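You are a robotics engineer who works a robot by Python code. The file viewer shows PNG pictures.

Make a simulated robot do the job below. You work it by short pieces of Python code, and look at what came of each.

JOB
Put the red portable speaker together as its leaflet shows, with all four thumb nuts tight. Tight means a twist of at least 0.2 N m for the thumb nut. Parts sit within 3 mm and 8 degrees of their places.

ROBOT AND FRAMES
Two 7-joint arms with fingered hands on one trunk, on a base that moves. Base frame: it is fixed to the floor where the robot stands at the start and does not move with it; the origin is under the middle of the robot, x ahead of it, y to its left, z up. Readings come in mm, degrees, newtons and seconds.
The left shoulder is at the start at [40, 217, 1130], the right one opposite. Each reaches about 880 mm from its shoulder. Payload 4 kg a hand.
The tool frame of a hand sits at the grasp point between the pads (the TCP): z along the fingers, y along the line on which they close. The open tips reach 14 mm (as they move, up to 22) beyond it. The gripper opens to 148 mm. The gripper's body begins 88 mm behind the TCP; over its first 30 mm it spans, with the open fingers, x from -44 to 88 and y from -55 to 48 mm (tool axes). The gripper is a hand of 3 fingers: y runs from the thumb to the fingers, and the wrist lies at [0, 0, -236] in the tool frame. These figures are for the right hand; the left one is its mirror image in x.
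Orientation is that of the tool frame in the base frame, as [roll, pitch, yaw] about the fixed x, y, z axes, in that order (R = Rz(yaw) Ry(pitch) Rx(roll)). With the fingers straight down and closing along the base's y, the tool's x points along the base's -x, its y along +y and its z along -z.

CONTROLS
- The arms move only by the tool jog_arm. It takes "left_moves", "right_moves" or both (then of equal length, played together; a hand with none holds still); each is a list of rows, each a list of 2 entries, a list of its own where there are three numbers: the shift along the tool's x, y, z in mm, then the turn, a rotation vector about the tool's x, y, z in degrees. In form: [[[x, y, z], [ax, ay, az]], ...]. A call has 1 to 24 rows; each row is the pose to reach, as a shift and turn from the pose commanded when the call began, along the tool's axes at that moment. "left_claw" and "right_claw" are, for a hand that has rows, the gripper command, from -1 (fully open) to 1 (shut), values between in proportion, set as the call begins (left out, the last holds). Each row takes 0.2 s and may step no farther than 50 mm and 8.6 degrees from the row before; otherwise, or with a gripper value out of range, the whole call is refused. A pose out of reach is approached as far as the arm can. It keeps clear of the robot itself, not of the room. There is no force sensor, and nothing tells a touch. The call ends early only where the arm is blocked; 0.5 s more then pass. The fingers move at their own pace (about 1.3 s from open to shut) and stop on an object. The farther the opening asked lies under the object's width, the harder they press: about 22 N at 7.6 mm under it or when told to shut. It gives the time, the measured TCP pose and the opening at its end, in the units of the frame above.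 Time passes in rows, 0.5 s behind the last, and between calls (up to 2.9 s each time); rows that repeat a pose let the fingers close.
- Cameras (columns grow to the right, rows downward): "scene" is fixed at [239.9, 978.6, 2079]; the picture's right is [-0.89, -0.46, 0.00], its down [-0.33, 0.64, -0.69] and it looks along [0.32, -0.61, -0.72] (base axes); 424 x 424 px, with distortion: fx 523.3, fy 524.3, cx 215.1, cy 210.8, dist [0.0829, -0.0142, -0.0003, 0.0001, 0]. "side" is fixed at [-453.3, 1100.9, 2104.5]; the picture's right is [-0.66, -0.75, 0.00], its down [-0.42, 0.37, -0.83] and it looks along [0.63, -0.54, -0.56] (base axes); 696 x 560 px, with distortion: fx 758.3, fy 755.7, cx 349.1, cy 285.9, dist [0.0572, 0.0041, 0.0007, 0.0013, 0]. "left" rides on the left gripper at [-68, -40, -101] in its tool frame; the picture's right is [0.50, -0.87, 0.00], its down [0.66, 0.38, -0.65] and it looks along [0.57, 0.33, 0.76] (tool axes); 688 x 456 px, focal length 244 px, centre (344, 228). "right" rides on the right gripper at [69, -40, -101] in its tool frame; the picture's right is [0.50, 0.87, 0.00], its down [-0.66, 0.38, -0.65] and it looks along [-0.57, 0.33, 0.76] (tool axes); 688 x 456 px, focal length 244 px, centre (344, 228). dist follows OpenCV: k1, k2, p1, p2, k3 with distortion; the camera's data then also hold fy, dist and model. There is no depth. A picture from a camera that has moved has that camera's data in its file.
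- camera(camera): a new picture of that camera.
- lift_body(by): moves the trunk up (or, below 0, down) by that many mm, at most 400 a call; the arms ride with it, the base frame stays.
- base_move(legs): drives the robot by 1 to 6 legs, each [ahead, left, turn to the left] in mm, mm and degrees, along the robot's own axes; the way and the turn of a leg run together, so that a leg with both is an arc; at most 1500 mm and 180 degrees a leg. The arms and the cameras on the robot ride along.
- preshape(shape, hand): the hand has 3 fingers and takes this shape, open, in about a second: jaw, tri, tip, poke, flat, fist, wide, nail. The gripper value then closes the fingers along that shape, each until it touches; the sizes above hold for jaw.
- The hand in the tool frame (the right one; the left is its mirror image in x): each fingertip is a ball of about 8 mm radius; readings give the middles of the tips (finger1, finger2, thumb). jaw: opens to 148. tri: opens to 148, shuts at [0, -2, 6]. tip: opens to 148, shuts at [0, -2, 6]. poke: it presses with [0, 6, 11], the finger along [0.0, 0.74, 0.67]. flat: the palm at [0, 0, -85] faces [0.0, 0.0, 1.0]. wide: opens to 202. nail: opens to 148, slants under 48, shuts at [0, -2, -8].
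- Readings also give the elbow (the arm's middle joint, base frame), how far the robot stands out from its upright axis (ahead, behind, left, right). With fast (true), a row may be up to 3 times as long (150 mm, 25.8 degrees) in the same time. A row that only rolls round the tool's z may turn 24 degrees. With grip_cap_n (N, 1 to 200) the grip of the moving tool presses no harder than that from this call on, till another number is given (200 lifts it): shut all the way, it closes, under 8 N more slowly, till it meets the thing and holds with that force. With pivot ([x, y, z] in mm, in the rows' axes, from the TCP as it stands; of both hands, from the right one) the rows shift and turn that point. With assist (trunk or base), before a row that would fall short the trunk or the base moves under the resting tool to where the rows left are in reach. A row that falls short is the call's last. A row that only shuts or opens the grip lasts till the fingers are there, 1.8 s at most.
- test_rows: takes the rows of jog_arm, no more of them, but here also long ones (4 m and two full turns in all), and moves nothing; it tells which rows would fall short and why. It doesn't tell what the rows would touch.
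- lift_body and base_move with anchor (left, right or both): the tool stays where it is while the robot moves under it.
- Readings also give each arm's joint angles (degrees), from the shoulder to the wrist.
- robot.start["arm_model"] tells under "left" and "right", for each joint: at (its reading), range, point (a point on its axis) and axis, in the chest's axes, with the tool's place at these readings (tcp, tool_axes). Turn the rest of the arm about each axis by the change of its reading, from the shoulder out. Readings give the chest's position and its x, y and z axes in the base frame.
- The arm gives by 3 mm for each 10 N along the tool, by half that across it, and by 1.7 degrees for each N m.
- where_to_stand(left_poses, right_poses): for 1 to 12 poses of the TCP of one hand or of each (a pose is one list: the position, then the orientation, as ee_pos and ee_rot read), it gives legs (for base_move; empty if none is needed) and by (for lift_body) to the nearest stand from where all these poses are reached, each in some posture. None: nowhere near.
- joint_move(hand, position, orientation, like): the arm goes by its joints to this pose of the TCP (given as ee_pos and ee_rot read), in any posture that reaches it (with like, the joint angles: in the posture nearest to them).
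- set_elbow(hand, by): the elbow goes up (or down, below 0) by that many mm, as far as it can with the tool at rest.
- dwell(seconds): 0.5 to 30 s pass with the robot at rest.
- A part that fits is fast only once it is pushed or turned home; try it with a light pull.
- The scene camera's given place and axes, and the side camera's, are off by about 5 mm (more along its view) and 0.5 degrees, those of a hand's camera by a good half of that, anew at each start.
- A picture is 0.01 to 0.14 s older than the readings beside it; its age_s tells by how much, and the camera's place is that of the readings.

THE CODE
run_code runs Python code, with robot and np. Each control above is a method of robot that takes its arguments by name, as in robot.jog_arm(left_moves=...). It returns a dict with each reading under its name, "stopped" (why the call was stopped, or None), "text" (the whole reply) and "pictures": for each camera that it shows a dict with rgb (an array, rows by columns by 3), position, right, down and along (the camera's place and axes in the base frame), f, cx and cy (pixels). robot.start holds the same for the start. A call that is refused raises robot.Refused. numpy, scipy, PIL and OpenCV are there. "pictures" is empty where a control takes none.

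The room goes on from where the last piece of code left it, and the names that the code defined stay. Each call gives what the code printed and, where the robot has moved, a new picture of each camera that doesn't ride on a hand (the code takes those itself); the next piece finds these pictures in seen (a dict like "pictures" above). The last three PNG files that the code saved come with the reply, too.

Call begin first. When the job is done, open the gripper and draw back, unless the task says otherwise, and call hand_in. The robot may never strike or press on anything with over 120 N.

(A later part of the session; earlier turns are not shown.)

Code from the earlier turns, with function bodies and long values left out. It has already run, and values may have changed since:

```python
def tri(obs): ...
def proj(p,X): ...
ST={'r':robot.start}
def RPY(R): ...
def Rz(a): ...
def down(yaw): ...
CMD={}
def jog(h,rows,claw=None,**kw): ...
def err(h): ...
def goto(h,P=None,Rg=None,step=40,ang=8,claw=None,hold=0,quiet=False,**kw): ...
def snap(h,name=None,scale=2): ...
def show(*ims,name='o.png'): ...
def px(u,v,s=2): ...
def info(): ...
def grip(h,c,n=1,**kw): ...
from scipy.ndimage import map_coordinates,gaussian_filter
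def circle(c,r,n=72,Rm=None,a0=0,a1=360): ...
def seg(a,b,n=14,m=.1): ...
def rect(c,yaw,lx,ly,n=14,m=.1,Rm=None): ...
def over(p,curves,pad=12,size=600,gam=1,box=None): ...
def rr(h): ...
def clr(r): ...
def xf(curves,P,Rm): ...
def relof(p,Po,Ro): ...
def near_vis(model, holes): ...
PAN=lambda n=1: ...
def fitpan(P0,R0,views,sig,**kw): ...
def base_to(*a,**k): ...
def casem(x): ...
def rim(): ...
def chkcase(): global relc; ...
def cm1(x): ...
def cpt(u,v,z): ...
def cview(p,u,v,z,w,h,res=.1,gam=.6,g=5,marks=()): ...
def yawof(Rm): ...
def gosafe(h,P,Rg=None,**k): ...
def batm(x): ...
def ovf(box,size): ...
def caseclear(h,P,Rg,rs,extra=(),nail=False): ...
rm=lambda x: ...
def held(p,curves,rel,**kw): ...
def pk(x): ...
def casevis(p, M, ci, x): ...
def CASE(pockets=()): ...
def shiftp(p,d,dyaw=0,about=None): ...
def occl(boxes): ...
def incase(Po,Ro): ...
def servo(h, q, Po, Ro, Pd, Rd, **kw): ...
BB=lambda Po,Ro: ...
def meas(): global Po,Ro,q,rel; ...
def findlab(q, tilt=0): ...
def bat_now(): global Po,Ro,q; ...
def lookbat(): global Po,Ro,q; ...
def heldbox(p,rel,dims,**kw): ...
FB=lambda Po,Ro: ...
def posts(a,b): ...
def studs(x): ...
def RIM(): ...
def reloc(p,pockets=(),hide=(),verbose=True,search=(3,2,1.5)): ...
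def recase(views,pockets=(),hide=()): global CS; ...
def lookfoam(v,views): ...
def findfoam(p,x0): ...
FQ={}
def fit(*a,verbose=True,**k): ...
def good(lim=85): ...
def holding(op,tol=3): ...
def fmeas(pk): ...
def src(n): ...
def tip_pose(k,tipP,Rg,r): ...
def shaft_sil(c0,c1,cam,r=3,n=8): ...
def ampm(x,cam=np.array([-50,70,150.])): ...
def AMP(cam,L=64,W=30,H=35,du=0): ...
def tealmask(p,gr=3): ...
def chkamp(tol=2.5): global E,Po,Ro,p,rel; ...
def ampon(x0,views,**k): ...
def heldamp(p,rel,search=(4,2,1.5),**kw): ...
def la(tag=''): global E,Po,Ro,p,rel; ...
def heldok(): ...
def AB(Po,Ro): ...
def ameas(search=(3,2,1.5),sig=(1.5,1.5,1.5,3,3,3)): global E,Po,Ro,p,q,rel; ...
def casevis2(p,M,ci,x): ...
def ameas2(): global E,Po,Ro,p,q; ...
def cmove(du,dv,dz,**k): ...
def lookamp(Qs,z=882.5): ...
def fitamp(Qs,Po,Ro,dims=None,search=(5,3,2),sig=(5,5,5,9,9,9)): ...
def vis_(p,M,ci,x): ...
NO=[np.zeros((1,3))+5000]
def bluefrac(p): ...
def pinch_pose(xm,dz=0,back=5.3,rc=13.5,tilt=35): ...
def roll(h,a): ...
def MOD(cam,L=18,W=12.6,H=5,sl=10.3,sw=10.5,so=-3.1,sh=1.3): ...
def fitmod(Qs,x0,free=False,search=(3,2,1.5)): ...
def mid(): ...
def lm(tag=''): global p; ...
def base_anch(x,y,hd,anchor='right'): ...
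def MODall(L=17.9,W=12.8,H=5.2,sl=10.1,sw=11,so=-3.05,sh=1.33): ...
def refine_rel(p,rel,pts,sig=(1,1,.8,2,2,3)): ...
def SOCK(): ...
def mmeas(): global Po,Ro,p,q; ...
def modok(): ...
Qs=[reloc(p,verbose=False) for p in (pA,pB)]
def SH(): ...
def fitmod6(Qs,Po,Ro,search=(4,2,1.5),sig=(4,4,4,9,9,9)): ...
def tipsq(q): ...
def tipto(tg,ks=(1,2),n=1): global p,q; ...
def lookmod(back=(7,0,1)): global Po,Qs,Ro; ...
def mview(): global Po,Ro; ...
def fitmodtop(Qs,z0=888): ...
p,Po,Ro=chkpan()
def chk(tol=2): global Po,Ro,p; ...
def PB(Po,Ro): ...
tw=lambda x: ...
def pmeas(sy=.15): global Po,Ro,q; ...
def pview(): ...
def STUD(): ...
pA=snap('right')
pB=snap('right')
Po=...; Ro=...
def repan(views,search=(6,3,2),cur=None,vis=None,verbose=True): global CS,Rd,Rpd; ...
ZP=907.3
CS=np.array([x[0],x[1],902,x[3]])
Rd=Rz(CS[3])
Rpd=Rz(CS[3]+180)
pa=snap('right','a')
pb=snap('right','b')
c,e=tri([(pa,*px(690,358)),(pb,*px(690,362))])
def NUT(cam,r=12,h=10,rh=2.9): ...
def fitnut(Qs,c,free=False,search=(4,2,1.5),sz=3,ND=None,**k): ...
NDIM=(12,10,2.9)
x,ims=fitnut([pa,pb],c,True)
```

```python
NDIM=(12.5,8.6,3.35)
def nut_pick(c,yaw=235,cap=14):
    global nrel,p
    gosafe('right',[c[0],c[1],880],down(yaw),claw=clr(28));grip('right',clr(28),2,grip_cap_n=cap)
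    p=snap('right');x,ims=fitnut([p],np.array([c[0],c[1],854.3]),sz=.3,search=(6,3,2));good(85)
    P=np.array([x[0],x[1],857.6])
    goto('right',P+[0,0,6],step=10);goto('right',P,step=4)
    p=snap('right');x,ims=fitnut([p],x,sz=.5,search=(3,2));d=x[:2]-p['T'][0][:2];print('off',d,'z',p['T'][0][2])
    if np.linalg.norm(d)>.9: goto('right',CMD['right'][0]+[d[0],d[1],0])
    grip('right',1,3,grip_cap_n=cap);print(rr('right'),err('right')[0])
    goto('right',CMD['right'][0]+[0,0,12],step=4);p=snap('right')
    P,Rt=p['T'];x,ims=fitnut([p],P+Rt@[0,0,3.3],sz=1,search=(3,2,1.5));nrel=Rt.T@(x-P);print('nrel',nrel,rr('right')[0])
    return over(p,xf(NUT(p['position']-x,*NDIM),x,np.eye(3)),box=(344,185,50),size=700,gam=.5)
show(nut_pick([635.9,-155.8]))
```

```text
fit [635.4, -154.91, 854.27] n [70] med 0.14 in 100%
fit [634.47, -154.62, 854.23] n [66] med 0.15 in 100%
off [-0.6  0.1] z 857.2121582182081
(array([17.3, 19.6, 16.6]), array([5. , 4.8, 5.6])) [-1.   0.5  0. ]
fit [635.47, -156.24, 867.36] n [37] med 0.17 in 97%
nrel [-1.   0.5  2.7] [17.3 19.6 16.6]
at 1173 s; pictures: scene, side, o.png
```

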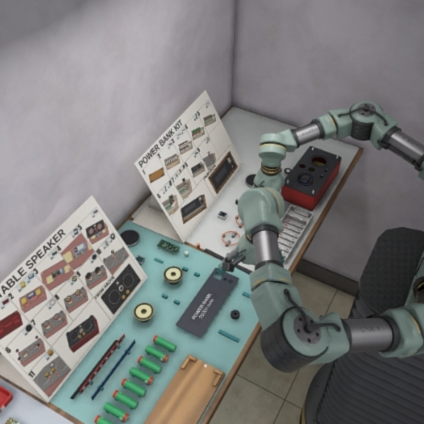

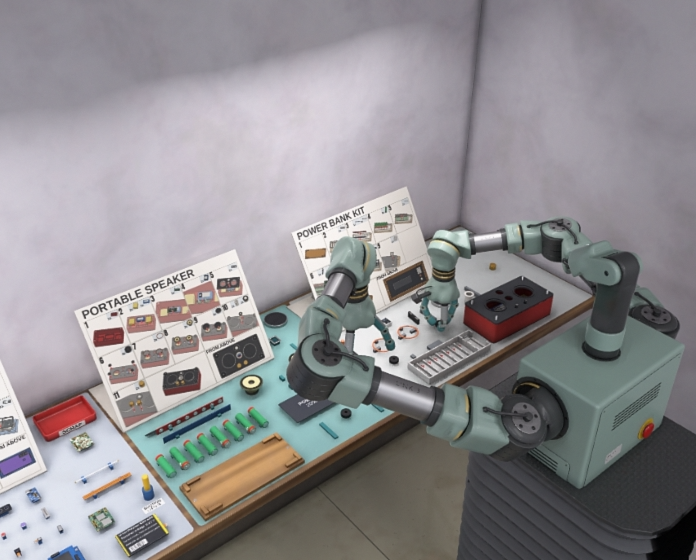

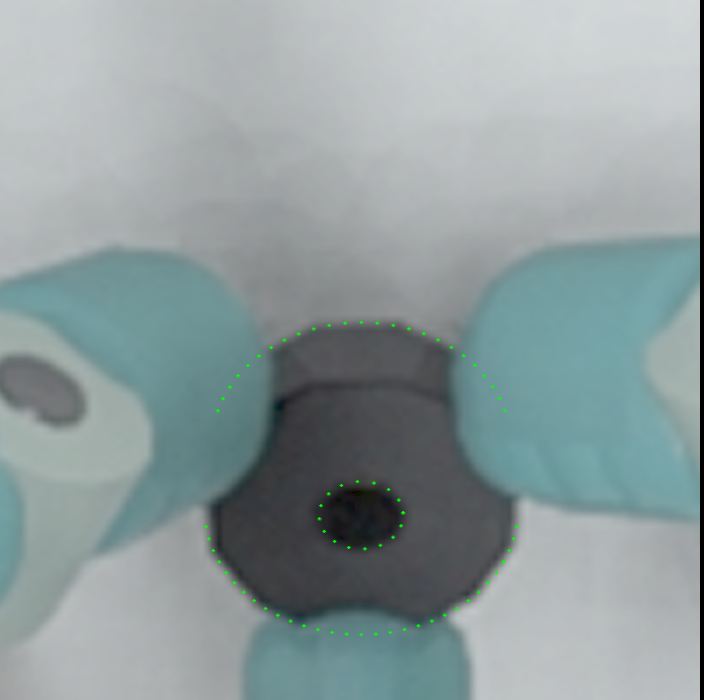

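```python
def relocP(p,hide=(),verbose=False,search=(4,2,1.5),cur=None):
    x=repan([p],search,cur,occl(hide) if hide else None,verbose)
    c=np.array([CS[0],CS[1],ZP]);q=shiftp(p,c-x[:3],CS[3]-x[3],x[:3]);q['case']=x;return q
QP=[relocP(k,verbose=True) for k in (pA,pB)]
def studm(x,cams):
    out=[]
    for cam in cams:
        for a,b in((1,1),(1,-1),(-1,1),(-1,-1)):
            c=cpt(x[0]+a*45-np.radians(x[2])*b*100,x[1]+b*100+np.radians(x[2])*a*45,0)
            out+=[circle(c+[0,0,x[3]],x[4],12)]+shaft_sil(c+[0,0,909],c+[0,0,917.5],cam,x[5],6)
    return out
cams=[k['position'] for k in QP]
xs=fit(lambda x:studm(x,cams),[0,0,0,920,2.1,2.8],QP,search=(3,2,1.5),sig=[2,2,1,2,.5,.5],vis=lambda p,M,ci,x:ci//12==[i for i,k in enumerate(QP) if k is p][0])
ims=[]
for i,k in enumerate(QP):
    for j,(a,b) in enumerate(((1,1),(1,-1),(-1,1),(-1,-1))):
        u=proj(k,cpt(a*45,b*100,914))
        if 20<u[0]<668 and 20<u[1]<330: ims.append(over(k,studm(xs,cams)[i*12+j*3:i*12+j*3+3],box=(u[0],u[1],20),size=270,gam=.6))
show(*ims[:7],name='c.png')
def SP(a,b): return cpt(xs[0]+a*45-np.radians(xs[2])*b*100,xs[1]+b*100+np.radians(xs[2])*a*45,xs[3])
goto('right',[635,-165,955],step=25);gosafe('right',SP(1,1)+[0,0,30],step=20);info()
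p=snap('right');q=relocP(p,verbose=True)
show(over(q,xf(PAN(),np.array([CS[0],CS[1],ZP]),Rpd)+[circle(SP(1,1),xs[4],12)],box=(344,150,200,140),size=1100,gam=.6))
```

```text
fit [554.73, -342.45, 907.46, -3.36] n [115] med 0.17 in 100%
fit [554.34, -343.21, 907.81, -3.46] n [129] med 0.15 in 98%
fit [-1.0, 0.83, -0.03, 919.71, 2.14, 2.94] n [93, 51] med 0.16 in 91%
left [492.4, 276.7, 1078.1] [179.0, 0.1, -81.0] q [121.8, 49.2, -99.3, 107.3, -107.2, 122.0, 26.1] el [323.9, 498.1, 1264.2] open 147.6
right [605.3, -245.0, 948.8] [-179.9, 0.2, 55.2] q [105.3, 40.6, -105.3, 85.7, -110.7, 103.6, -135.4] el [377.2, -411.5, 1202.1] open 22.0
[51.7, 25.8, -0.7] [613.0, 276.0, 544.0, 508.0] [58.5, 28.4, 1132.7]
fit [554.37, -343.25, 907.38, -3.48] n [61] med 0.17 in 93%
at 1176 s; pictures: scene, side, c.png, o.png
```

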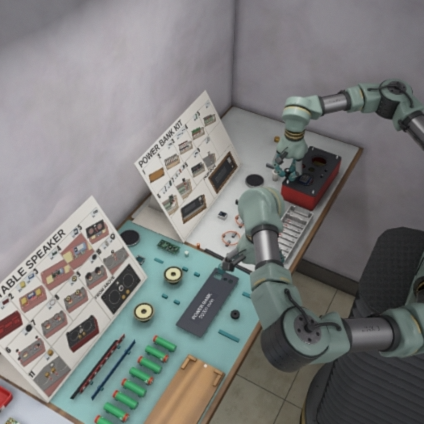

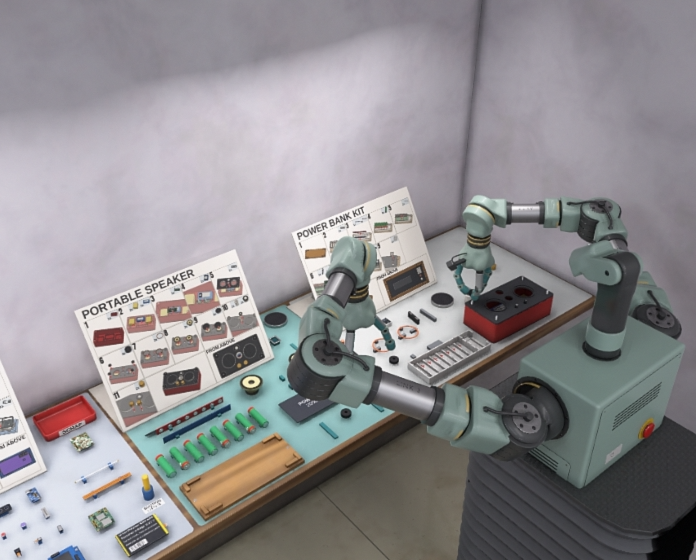

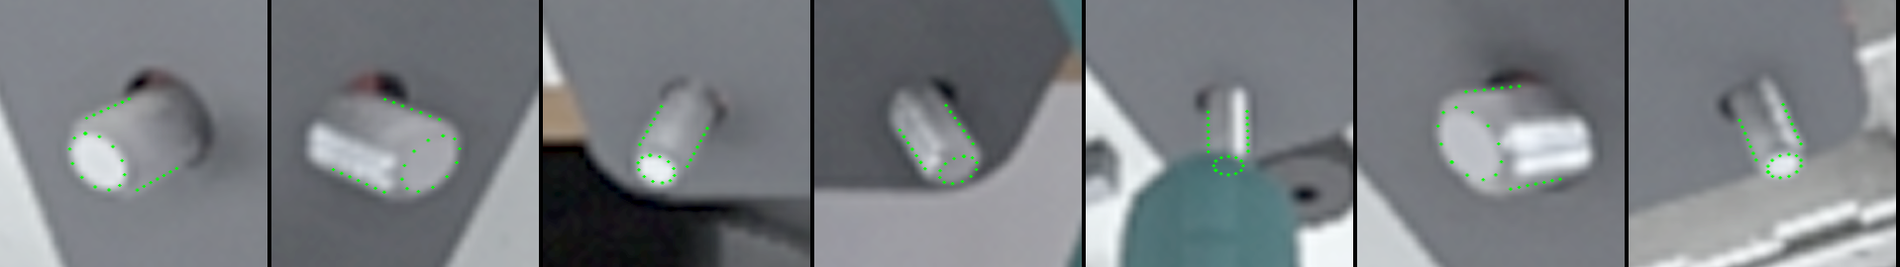

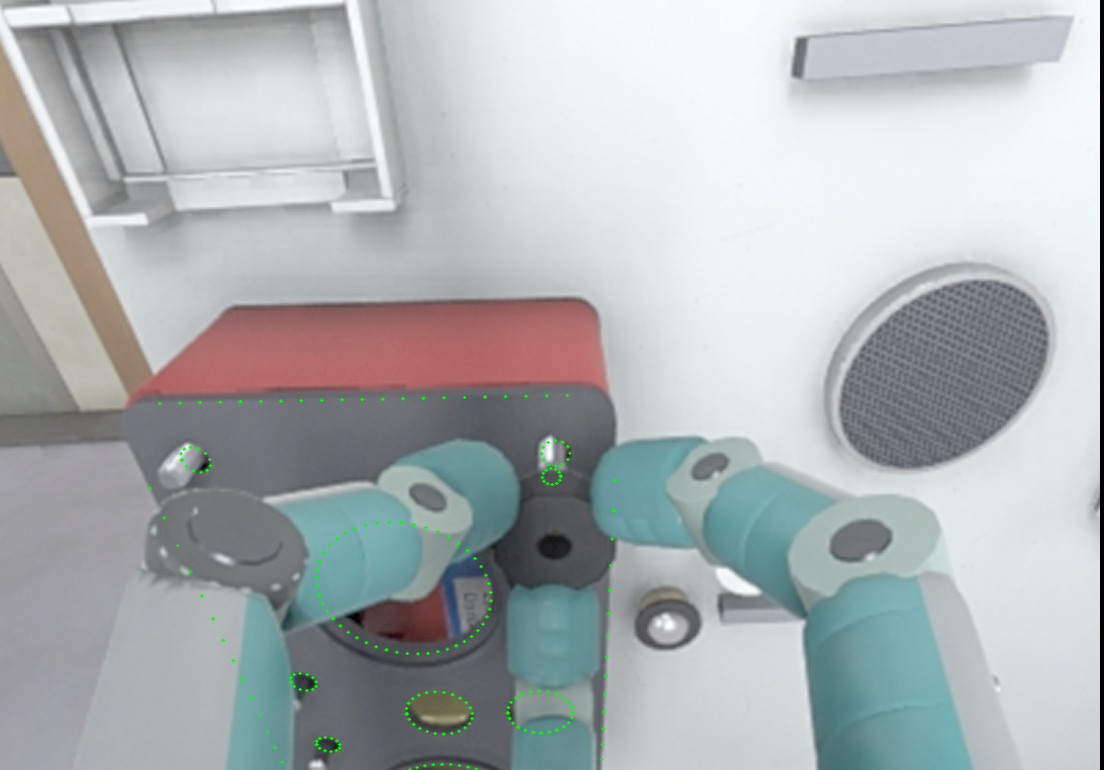

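```python
def PANB(T=5.): return rect([0,0,-T],0,120,230,20)
def relocP(p,hide=(),verbose=False,search=(4,2,1.5),cur=None,sz=.8):
    cur=(PAN()[:10] if cur is None else cur);n=len(cur);allc=cur+PANB(TP)
    m=lambda x:xf(allc,x[:3],Rz(x[3]+180));nv=near_vis(lambda x:m(x)[:n],range(4,n));o=occl(hide)
    def vis(p,M,ci,x):
        ok=np.zeros(len(M),bool);a=ci<n;ok[a]=nv(p,M[a],ci[a],x);cs=m(x)
        for i in range(n,n+4):
            nn=cs[i].mean(0)-np.array([x[0],x[1],cs[i][0,2]]);nn/=np.linalg.norm(nn);k=ci==i;d=p['position']-M[k]
            ok[k]=(d@nn)/np.linalg.norm(d,axis=1)>.12
        return ok&o(p,M,ci,x)
    x=fit(m,[CS[0],CS[1],ZP,CS[3]],[p],sig=[5,5,sz,1.],search=search,vis=vis,verbose=verbose)
    c=np.array([CS[0],CS[1],ZP]);q=shiftp(p,c-x[:3],CS[3]-x[3],x[:3]);q['case']=x;return q
for TP in (4,5,5.5): relocP(p,verbose=True);relocP(pA,verbose=True)
TP=5
def NB(c): return (c,np.eye(3),[-14,-14,-13],[14,14,1])
def nmeas(S,fitn=True):
    global p,q,N,nrel
    p=snap('right');P,Rt=p['T'];t=''
    if fitn:
        x,im=fitnut([p],P+Rt@nrel,sz=.3,search=(2,1.5),verbose=False);t=FQ['txt'].split(' n ')[1];nr=Rt.T@(x-P)
    else: nr=nrel
    q=relocP(p,[NB(P+Rt@nr)]);P,Rt=q['T'];N=P+Rt@nr
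    print('nut-stud',(N-S).round(2).tolist(),'nrel',nr,t,'case',q['case'],FQ['txt'].split(' n ')[1],'err',err('right')[0],rr('right')[0])
    return over(q,xf(NUT(q['position']-N,*NDIM),N,np.eye(3))+[circle(S,2.1,12)],box=(344,175,50),size=480,gam=.5)
S=SP(1,1);ims=[nmeas(S)]
for h in (17,14.5):
    goto('right',CMD['right'][0]+(S+[0,0,h]-N),step=6);ims.append(nmeas(S))
show(*ims)
```

```text
fit [554.64, -342.1, 907.82, -3.12] n [80] med 0.30 in 94%
fit [554.73, -342.45, 907.46, -3.36] n [115] med 0.17 in 100%
fit [554.57, -342.46, 907.68, -3.24] n [80] med 0.26 in 96%
fit [554.73, -342.45, 907.46, -3.36] n [115] med 0.17 in 100%
fit [554.54, -342.6, 907.62, -3.28] n [80] med 0.25 in 95%
fit [554.73, -342.45, 907.46, -3.36] n [115] med 0.17 in 100%
nut-stud [0.95, -1.49, 26.51] nrel [-1.   0.6  2.6] [35] med 0.27 in 100% case [ 554.6 -342.4  907.7   -3.3] [78] med 0.26 in 96% err [ 0.8 -0.4 -0.9] [17.3 19.6 16.6]
nut-stud [-1.14, 1.09, 17.8] nrel [-1.   0.5  2.6] [32] med 0.17 in 100% case [ 554.6 -342.3  907.8   -3.4] [85] med 0.23 in 94% err [-0.2  0.7  1.2] [17.5 19.6 16.6]
nut-stud [0.08, -0.89, 13.82] nrel [-1.   0.4  2.6] [32] med 0.22 in 91% case [ 554.5 -342.3  908.    -3.4] [84] med 0.24 in 89% err [-0.3  0.6  0.3] [17.5 19.6 16.6]
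at 1178 s; pictures: scene, side, o.png
```

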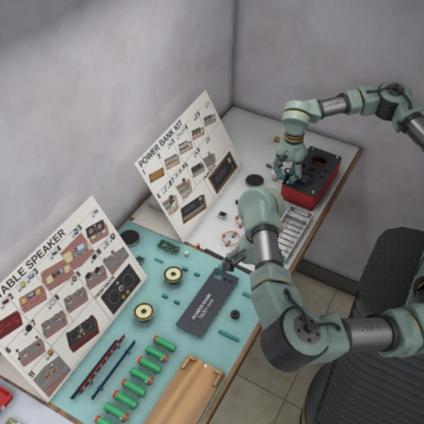

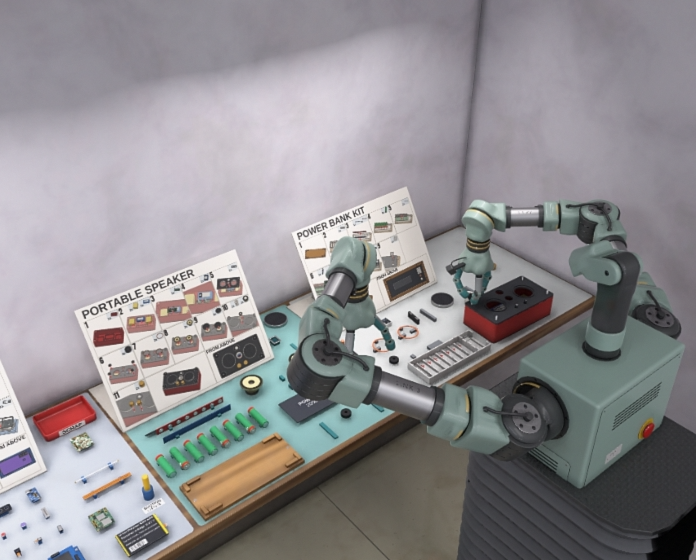

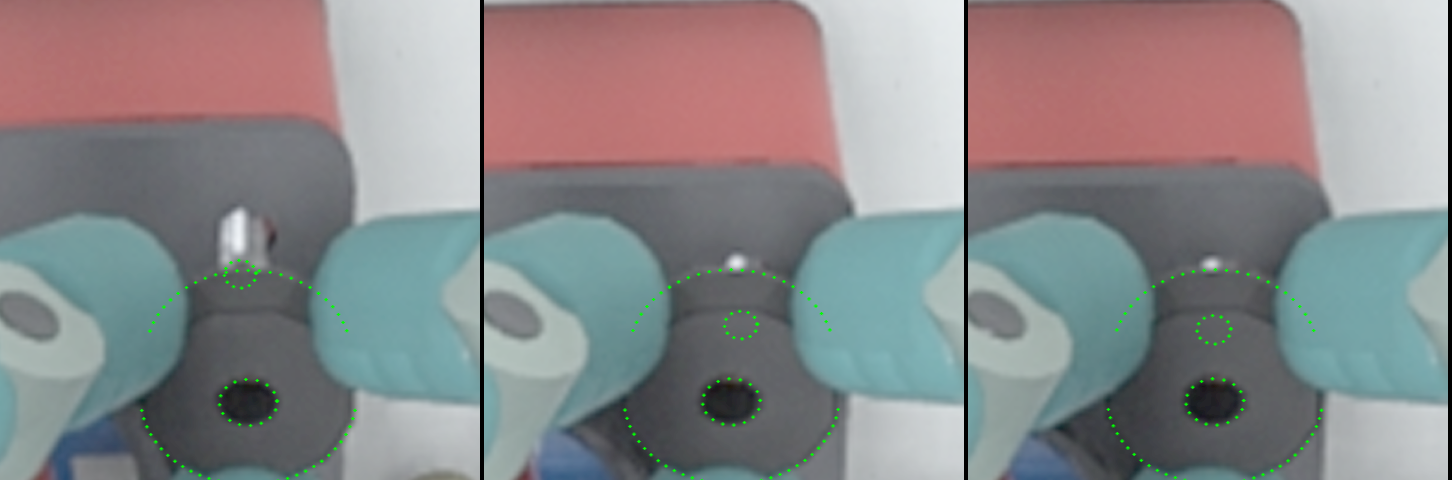

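```python
ims=[]
for k in range(5):
    d=(S-N)*.5 if k<2 else np.zeros(3);d[2]=-1.5
    goto('right',CMD['right'][0]+d,quiet=True);ims.append(nmeas(S))
    if err('right')[0][2]>2.2: break
show(*ims[-4:])
```

```text
nut-stud [-0.07, -0.47, 13.0] nrel [-0.9  0.3  2.6] [31] med 0.30 in 97% case [ 555.  -342.3  907.1   -3.3] [83] med 0.26 in 92% err [-0.1 -0.7 -1.1] [17.5 19.6 16.6]
nut-stud [-0.2, -0.22, 11.53] nrel [-0.9  0.3  2.6] [32] med 0.30 in 97% case [ 554.8 -341.8  907.7   -3.3] [83] med 0.27 in 92% err [-0.7  0.4  0.2] [17.5 19.6 16.6]
nut-stud [0.19, -0.3, 10.19] nrel [-0.8  0.3  2.6] [30] med 0.36 in 93% case [ 554.7 -341.8  907.6   -3.4] [82] med 0.31 in 90% err [-0.  -0.   0.9] [17.5 19.6 16.6]
nut-stud [0.19, -0.37, 8.37] nrel [-0.8  0.3  2.6] [33] med 0.41 in 91% case [ 554.9 -341.6  907.4   -3.3] [81] med 0.28 in 91% err [1.2 0.5 0.1] [17.5 19.6 16.6]
nut-stud [0.67, -0.31, 7.16] nrel [-0.6  0.2  2.6] [27] med 0.39 in 89% case [ 554.9 -341.6  907.6   -3.2] [85] med 0.23 in 94% err [1.  0.5 0.7] [17.5 18.1 16.6]
at 1181 s; pictures: scene, side, o.png
```

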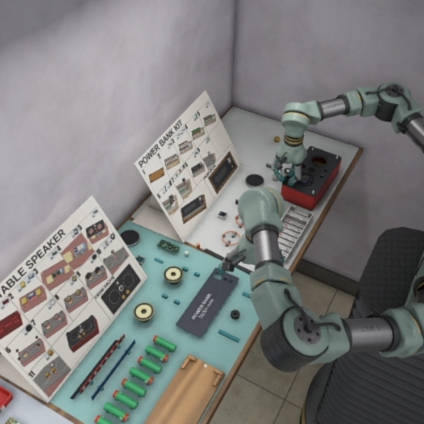

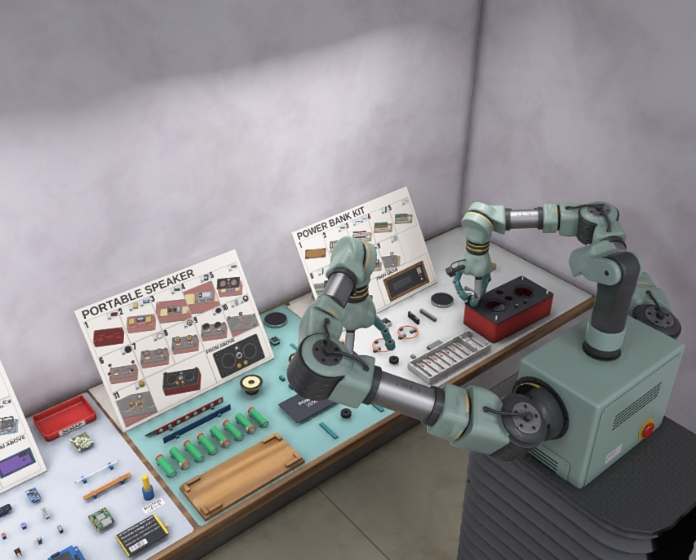

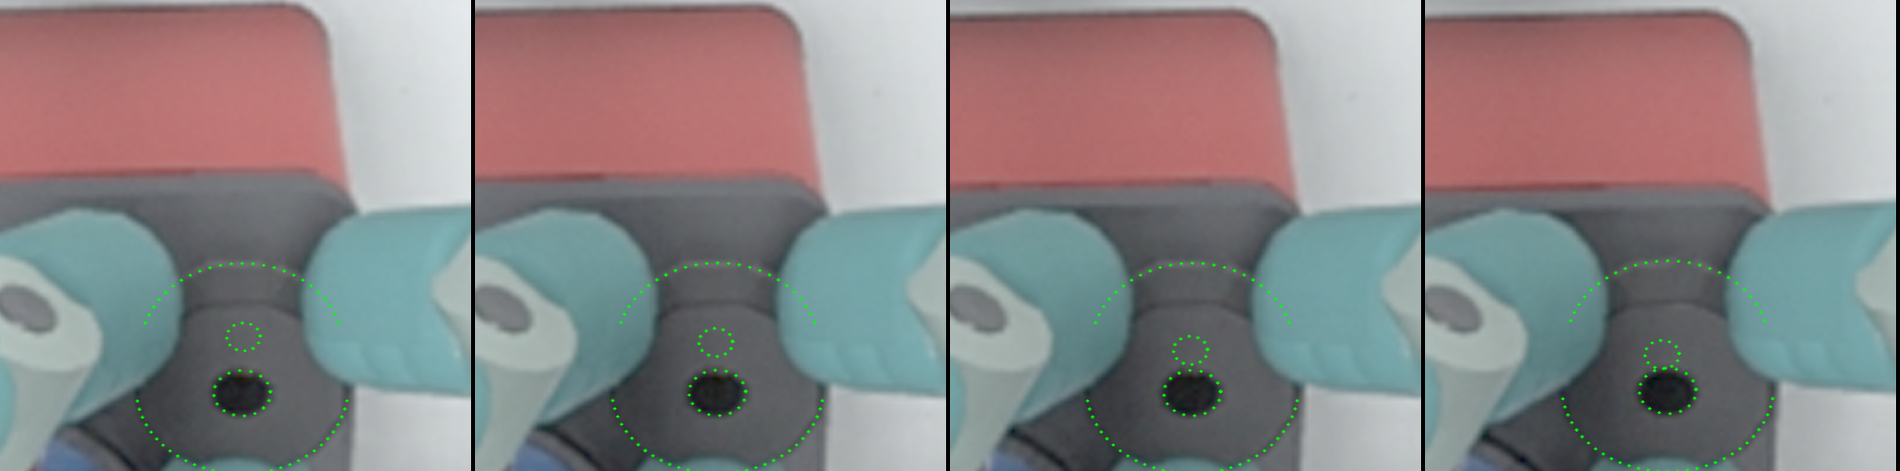

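```python
ims=[]
for k in range(4):
    goto('right',CMD['right'][0]+[0,0,-1.3],quiet=True);ims.append(nmeas(S))
    if err('right')[0][2]>2.: break
show(*ims[-4:])
```

```text
nut-stud [0.72, -0.34, 5.63] nrel [-0.7  0.3  2.6] [26] med 0.36 in 88% case [ 554.3 -341.6  907.7   -3.3] [82] med 0.31 in 87% err [1.  0.6 0.8] [17.5 18.1 16.6]
nut-stud [0.58, -0.55, 4.26] nrel [-0.8  0.2  2.6] [27] med 0.33 in 93% case [ 554.8 -341.8  908.1   -3.3] [67] med 0.36 in 84% err [ 0.9 -1.2  1.3] [17.5 18.1 16.6]
nut-stud [0.25, -0.96, 2.58] nrel [-1.1  0.4  2.7] [29] med 0.26 in 100% case [ 554.6 -341.8  907.7   -3.3] [69] med 0.35 in 83% err [ 0.1 -0.4 -0.4] [17.5 18.4 16.6]
nut-stud [0.36, -1.21, 2.21] nrel [-1.1  0.5  2.6] [27] med 0.34 in 100% case [ 554.6 -341.6  907.4   -3.2] [71] med 0.31 in 87% err [-0.  -0.3  0.7] [17.5 18.4 16.6]
at 1183 s; pictures: scene, side, o.png
```

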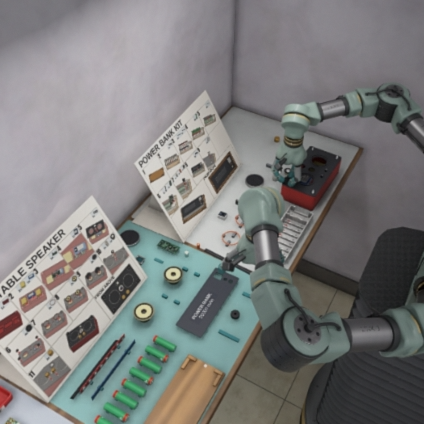

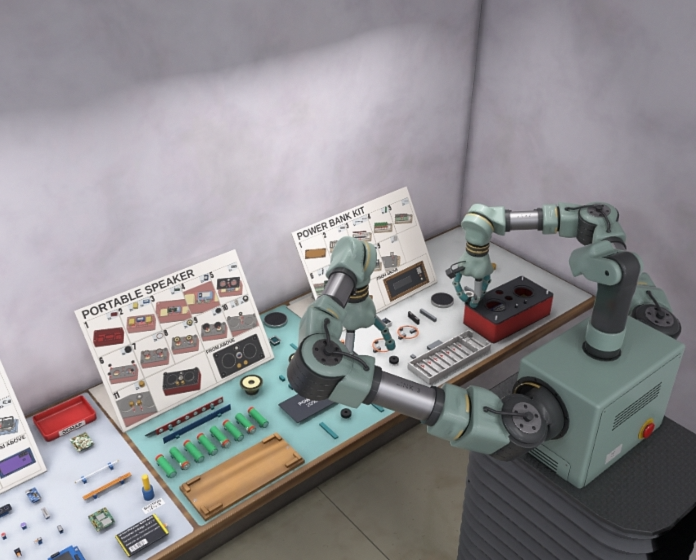

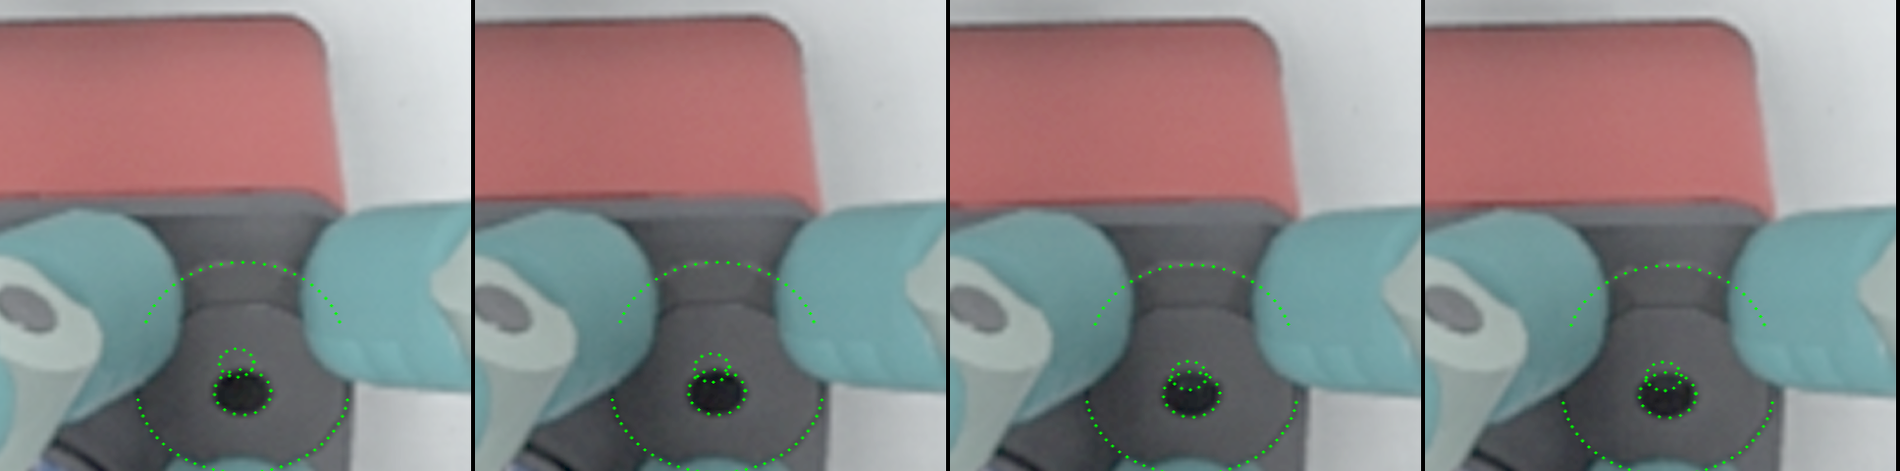

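```python
ims=[]
for k in range(4):
    goto('right',CMD['right'][0]+[0,0,-1.2],quiet=True);ims.append(nmeas(S))
    if err('right')[0][2]>2.: break
show(*ims[-4:])
```

```text
nut-stud [0.29, -1.48, 1.86] nrel [-1.3  0.6  2.6] [23] med 0.35 in 100% case [ 554.6 -341.4  907.    -3.3] [72] med 0.31 in 96% err [-0.  -0.3  1.8] [17.5 18.4 16.6]
nut-stud [0.26, -0.97, 2.48] nrel [-1.5  0.8  2.6] [24] med 0.34 in 96% case [ 555.  -341.5  907.7   -3.3] [73] med 0.31 in 84% err [0.6 0.6 3.2] [17.5 18.4 16.6]
at 1184 s; pictures: scene, side, o.png
```

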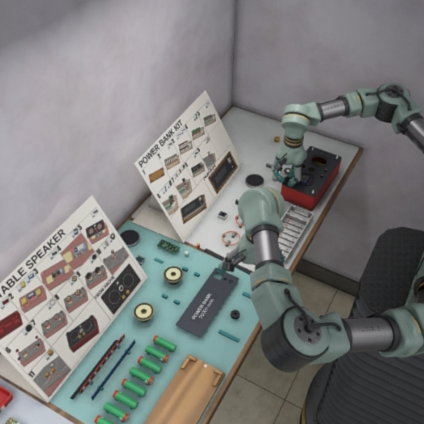

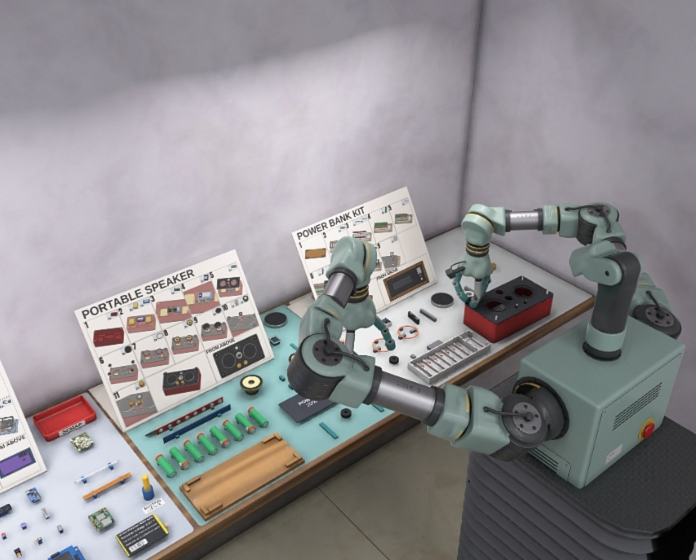

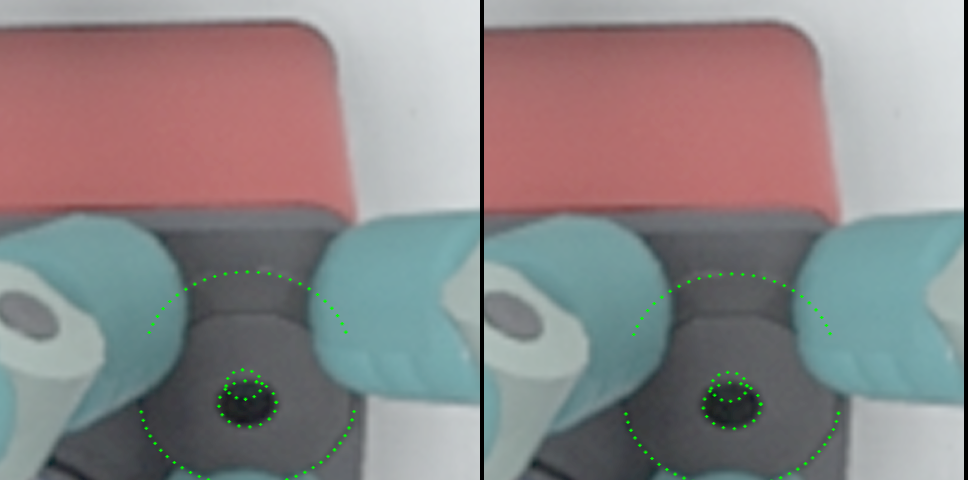

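```python
def nutang(p,N,Rv=12.65):
    # facet angle (mod 30, base frame) of the nut with top centre N
    im=gaussian_filter(p['rgb'].astype(np.float32).mean(2),.5);m=tealmask(dict(p));best=[]
    gy,gx=np.gradient(im)
    for a in np.arange(0,30,.5):
        V=circle(N,Rv,12,a0=a,a1=a+360);s=0;n=0
        segs=[(V[i],V[i+1]) for i in range(12)]
        d=(p['position']-N)[:2];d/=np.linalg.norm(d)
        for v in V[:12]:
            if (v-N)[:2]@d>6: segs.append((v-[0,0,1],v-[0,0,7.5]))
        for A,B in segs:
            uv=proj(p,seg(A,B,8,.1));t=uv[-1]-uv[0];t/=np.linalg.norm(t);ok=m[uv[:,1].astype(int),uv[:,0].astype(int)]==0
            if ok.sum()<4: continue
            uv=uv[ok];r=0
            for o in (-.6,0,.6):
                w=uv+o*np.array([-t[1],t[0]]);g=-t[1]*map_coordinates(gx,[w[:,1],w[:,0]],order=1)+t[0]*map_coordinates(gy,[w[:,1],w[:,0]],order=1)
                r=max(r,np.abs(g.mean())-g.std()*.5)
            s+=np.sqrt(r)*len(uv);n+=len(uv)
        best.append(s/n)
    best=np.array(best);k=int(np.argmax(gaussian_filter(best,1.5,mode='wrap')));return k*.5,best.max()/best.mean()
def turn(a,dz=0,piv=None,stepa=8,**k):
    n=int(np.ceil(abs(a)/stepa));piv=np.zeros(3) if piv is None else np.array([piv[0],piv[1],0]);rows=[]
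    for i in range(1,n+1):
        s=piv-Rz(a*i/n)@piv+[0,0,dz*i/n];rows.append([list(map(float,s)),[0,0,float(a*i/n)]])
    return jog('right',rows,**k)
def nzoom(): return over(p,NO,box=(344,187,30),size=480,gam=.4)
goto('right',CMD['right'][0]+[0,0,1.5],quiet=True)
grip('right',1,4,grip_cap_n=3);nrel=np.array([-.8,.4,2.2]);nmeas(S);ims=[nzoom()];print(nutang(q,N),yawof(q['T'][1]))
for k in range(3):
    turn(20,0,nrel);nmeas(S);ims.append(nzoom());print(nutang(q,N),yawof(q['T'][1]))
show(*ims)
```

```text
nut-stud [0.17, -0.39, 3.21] nrel [-1.2  0.7  2.2] [33] med 0.26 in 97% case [ 555.  -341.5  907.8   -3.4] [72] med 0.31 in 89% err [0.5 0.9 2. ] [18.  21.2 17.5]
(11.5, np.float64(1.1470549850822194)) -124.809502134939
nut-stud [-0.38, -0.37, 2.73] nrel [-0.6  0.8  2.2] [36] med 0.30 in 92% case [ 555.4 -341.8  906.9   -3.5] [72] med 0.18 in 94% err [-0.2  0.7  1.6] [19.  19.8 17.5]
(20.5, np.float64(1.0644201099710806)) -144.93734680474998
nut-stud [-0.76, -0.33, 2.38] nrel [-0.8  1.2  2.2] [35] med 0.21 in 94% case [ 555.3 -342.2  906.9   -3.7] [68] med 0.17 in 90% err [0.  1.  1.4] [18.1 19.8 17.5]
(4.5, np.float64(1.0818377348109427)) -164.68260121903793
nut-stud [-0.53, -0.07, 2.62] nrel [-0.5  1.3  2.1] [38] med 0.28 in 87% case [ 555.2 -342.2  906.8   -3.6] [66] med 0.17 in 100% err [-0.   1.1  1.3] [18.3 19.8 17.5]
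(2.5, np.float64(1.0649314129158225)) 175.44172733347511
at 1189 s; pictures: scene, side, o.png
```

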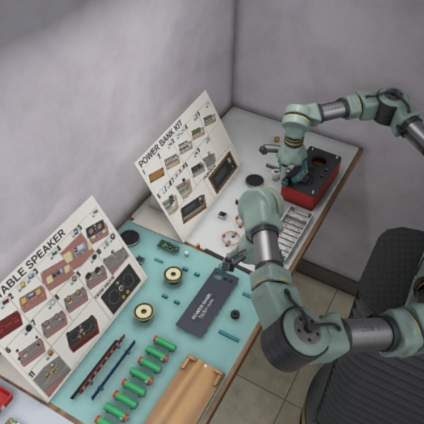

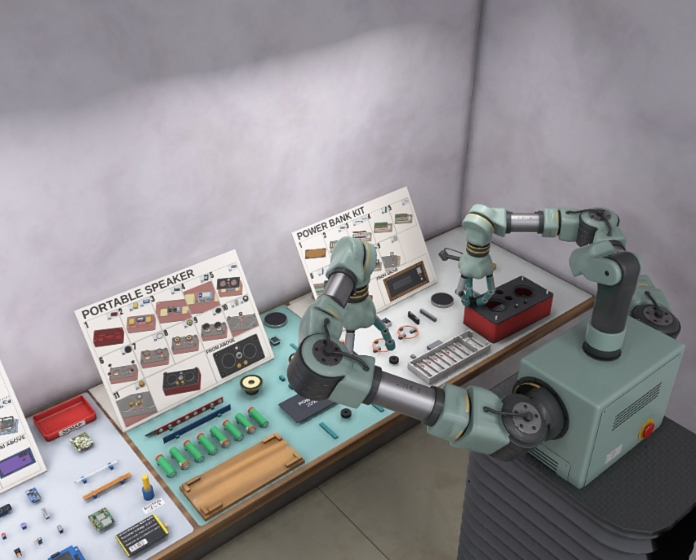

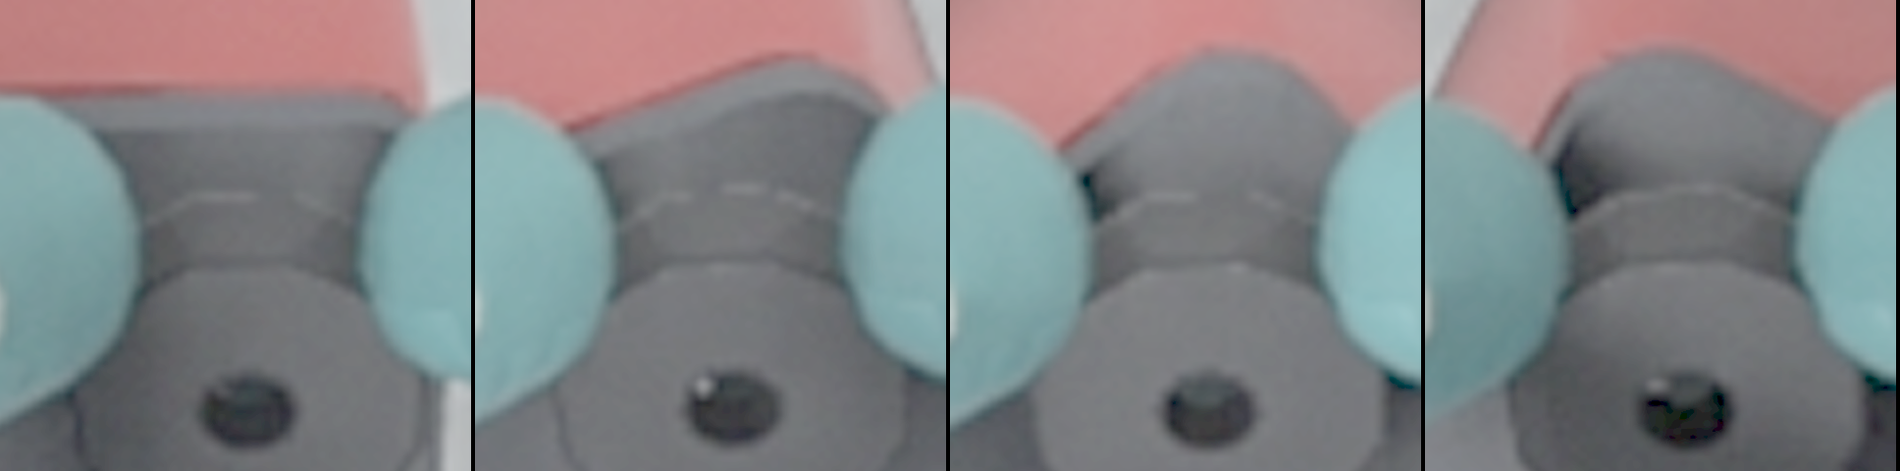

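```python
def nzoom(): return over(p,NO,box=(344,187,30),size=380,gam=.4)
def j7(): return ST['r']['right_joint angles'][6]
ims=[]
while j7()<118:
    turn(45,.1,None,stepa=15);nmeas(S);ims.append(nzoom());print('j7',j7())
    if abs(q['case'][3]-CS[3])>2: print('case turns');break
show(*ims[-5:])
```

```text
nut-stud [0.39, 0.09, 3.0] nrel [-0.7  0.8  2.1] [39] med 0.32 in 87% case [ 554.6 -342.4  906.6   -3.3] [77] med 0.12 in 99% err [-0.7 -1.1  1.4] [18.3 19.3 17.5]
j7 -31.7
nut-stud [0.03, 0.5, 2.42] nrel [-0.7  0.7  2.1] [37] med 0.31 in 84% case [ 554.9 -341.9  906.3   -3.5] [77] med 0.20 in 96% err [ 0.4 -0.9 -0.1] [18.3 19.1 17.5]
j7 9.9
nut-stud [0.45, 1.51, 1.48] nrel [-1.   1.1  2.2] [27] med 0.26 in 96% case [ 554.7 -342.6  907.3   -3.5] [35] med 0.18 in 100% err [-1.2 -2.1  1.1] [19.6 18.8 17.5]
j7 52.2
nut-stud [1.05, 0.27, 1.4] nrel [-0.9  0.6  2.1] [34] med 0.30 in 85% case [ 554.5 -342.5  907.2   -3.5] [46] med 0.12 in 93% err [-1.6 -1.9  1.4] [19.6 18.8 18.9]
j7 93.3
nut-stud [0.33, 0.03, 1.69] nrel [-0.6 -0.1  2.1] [38] med 0.27 in 100% case [ 554.9 -342.4  907.3   -3.5] [93] med 0.18 in 99% err [-1.1  0.5  2.4] [18.3 19.8 18.1]
j7 136.2
at 1194 s; pictures: scene, side, o.png
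```

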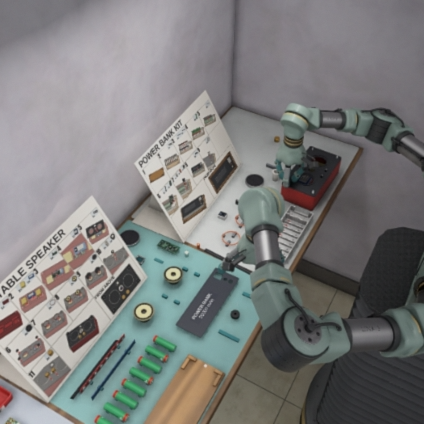

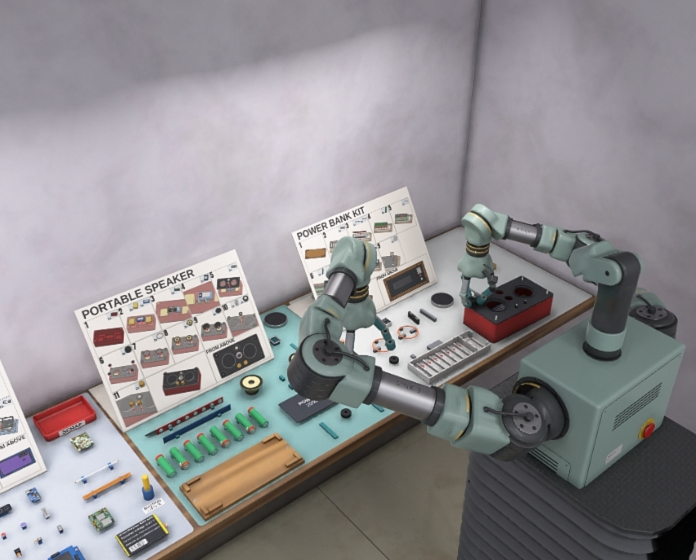

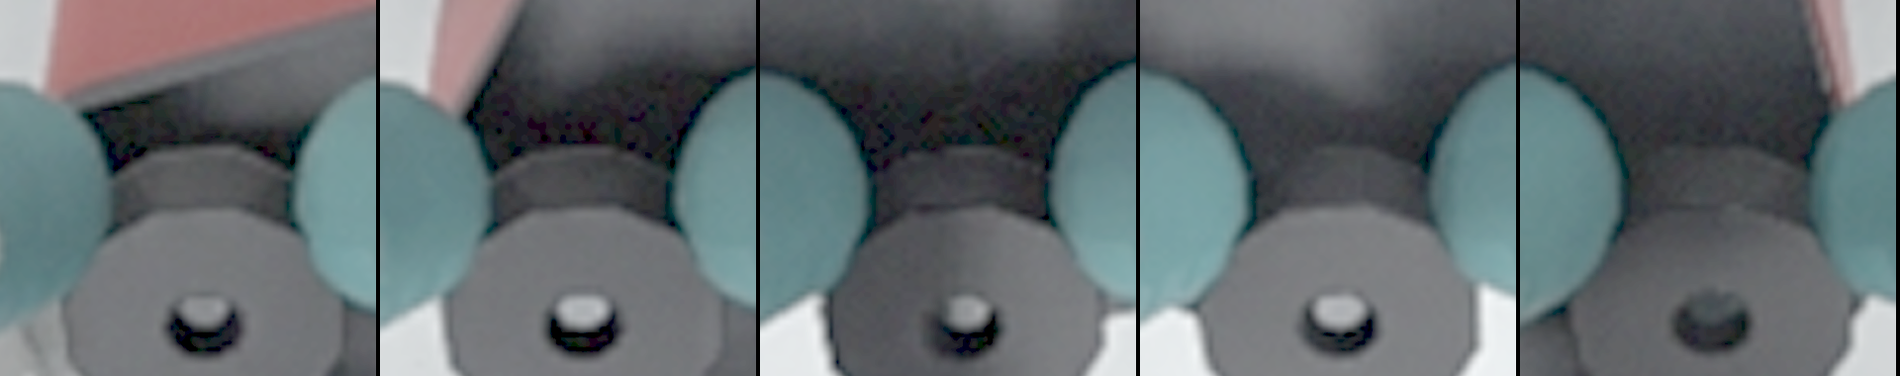

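```python
def NUTt(cam,r=12.4,rh=3.3):
    return [circle([0,0,0],r,48),circle([0,0,0],rh,16)]
def nuth(Qs,S,z0):
    for k in Qs: tealmask(k)
    x=fit(lambda x:xf(NUTt(0),x[:3],np.eye(3)),[S[0],S[1],z0],Qs,sig=[1,1,5],search=(3,2,1.5),verbose=False);print('nut top - stud',(x-S).round(2).tolist(),FQ['txt'].split(' n ')[1]);return x
def rewind(S,ztcp,jmin=-150):
    global Qs
    grip('right',clr(28),2,grip_cap_n=3);Qs=[]
    goto('right',[S[0],S[1],ztcp],quiet=True)
    tot=j7()-jmin;Qs.append(relocP(snap('right')))
    for k in range(2):
        turn(-tot/2/.945,0,None,stepa=23);Qs.append(relocP(snap('right')))
    print('j7',j7(),err('right')[0])
rewind(S,925)
x=nuth(Qs,S,921.5)
show(*[over(k,xf(NUTt(0),x,np.eye(3)),box=(344,187,36),size=600,gam=.4) for k in Qs])
```

```text
j7 -150.3 [-0.7  0.9 -0.5]
nut top - stud [-0.04, 0.15, 3.1] [63, 62, 63] med 0.26 in 94%
at 1201 s; pictures: scene, side, o.png
```

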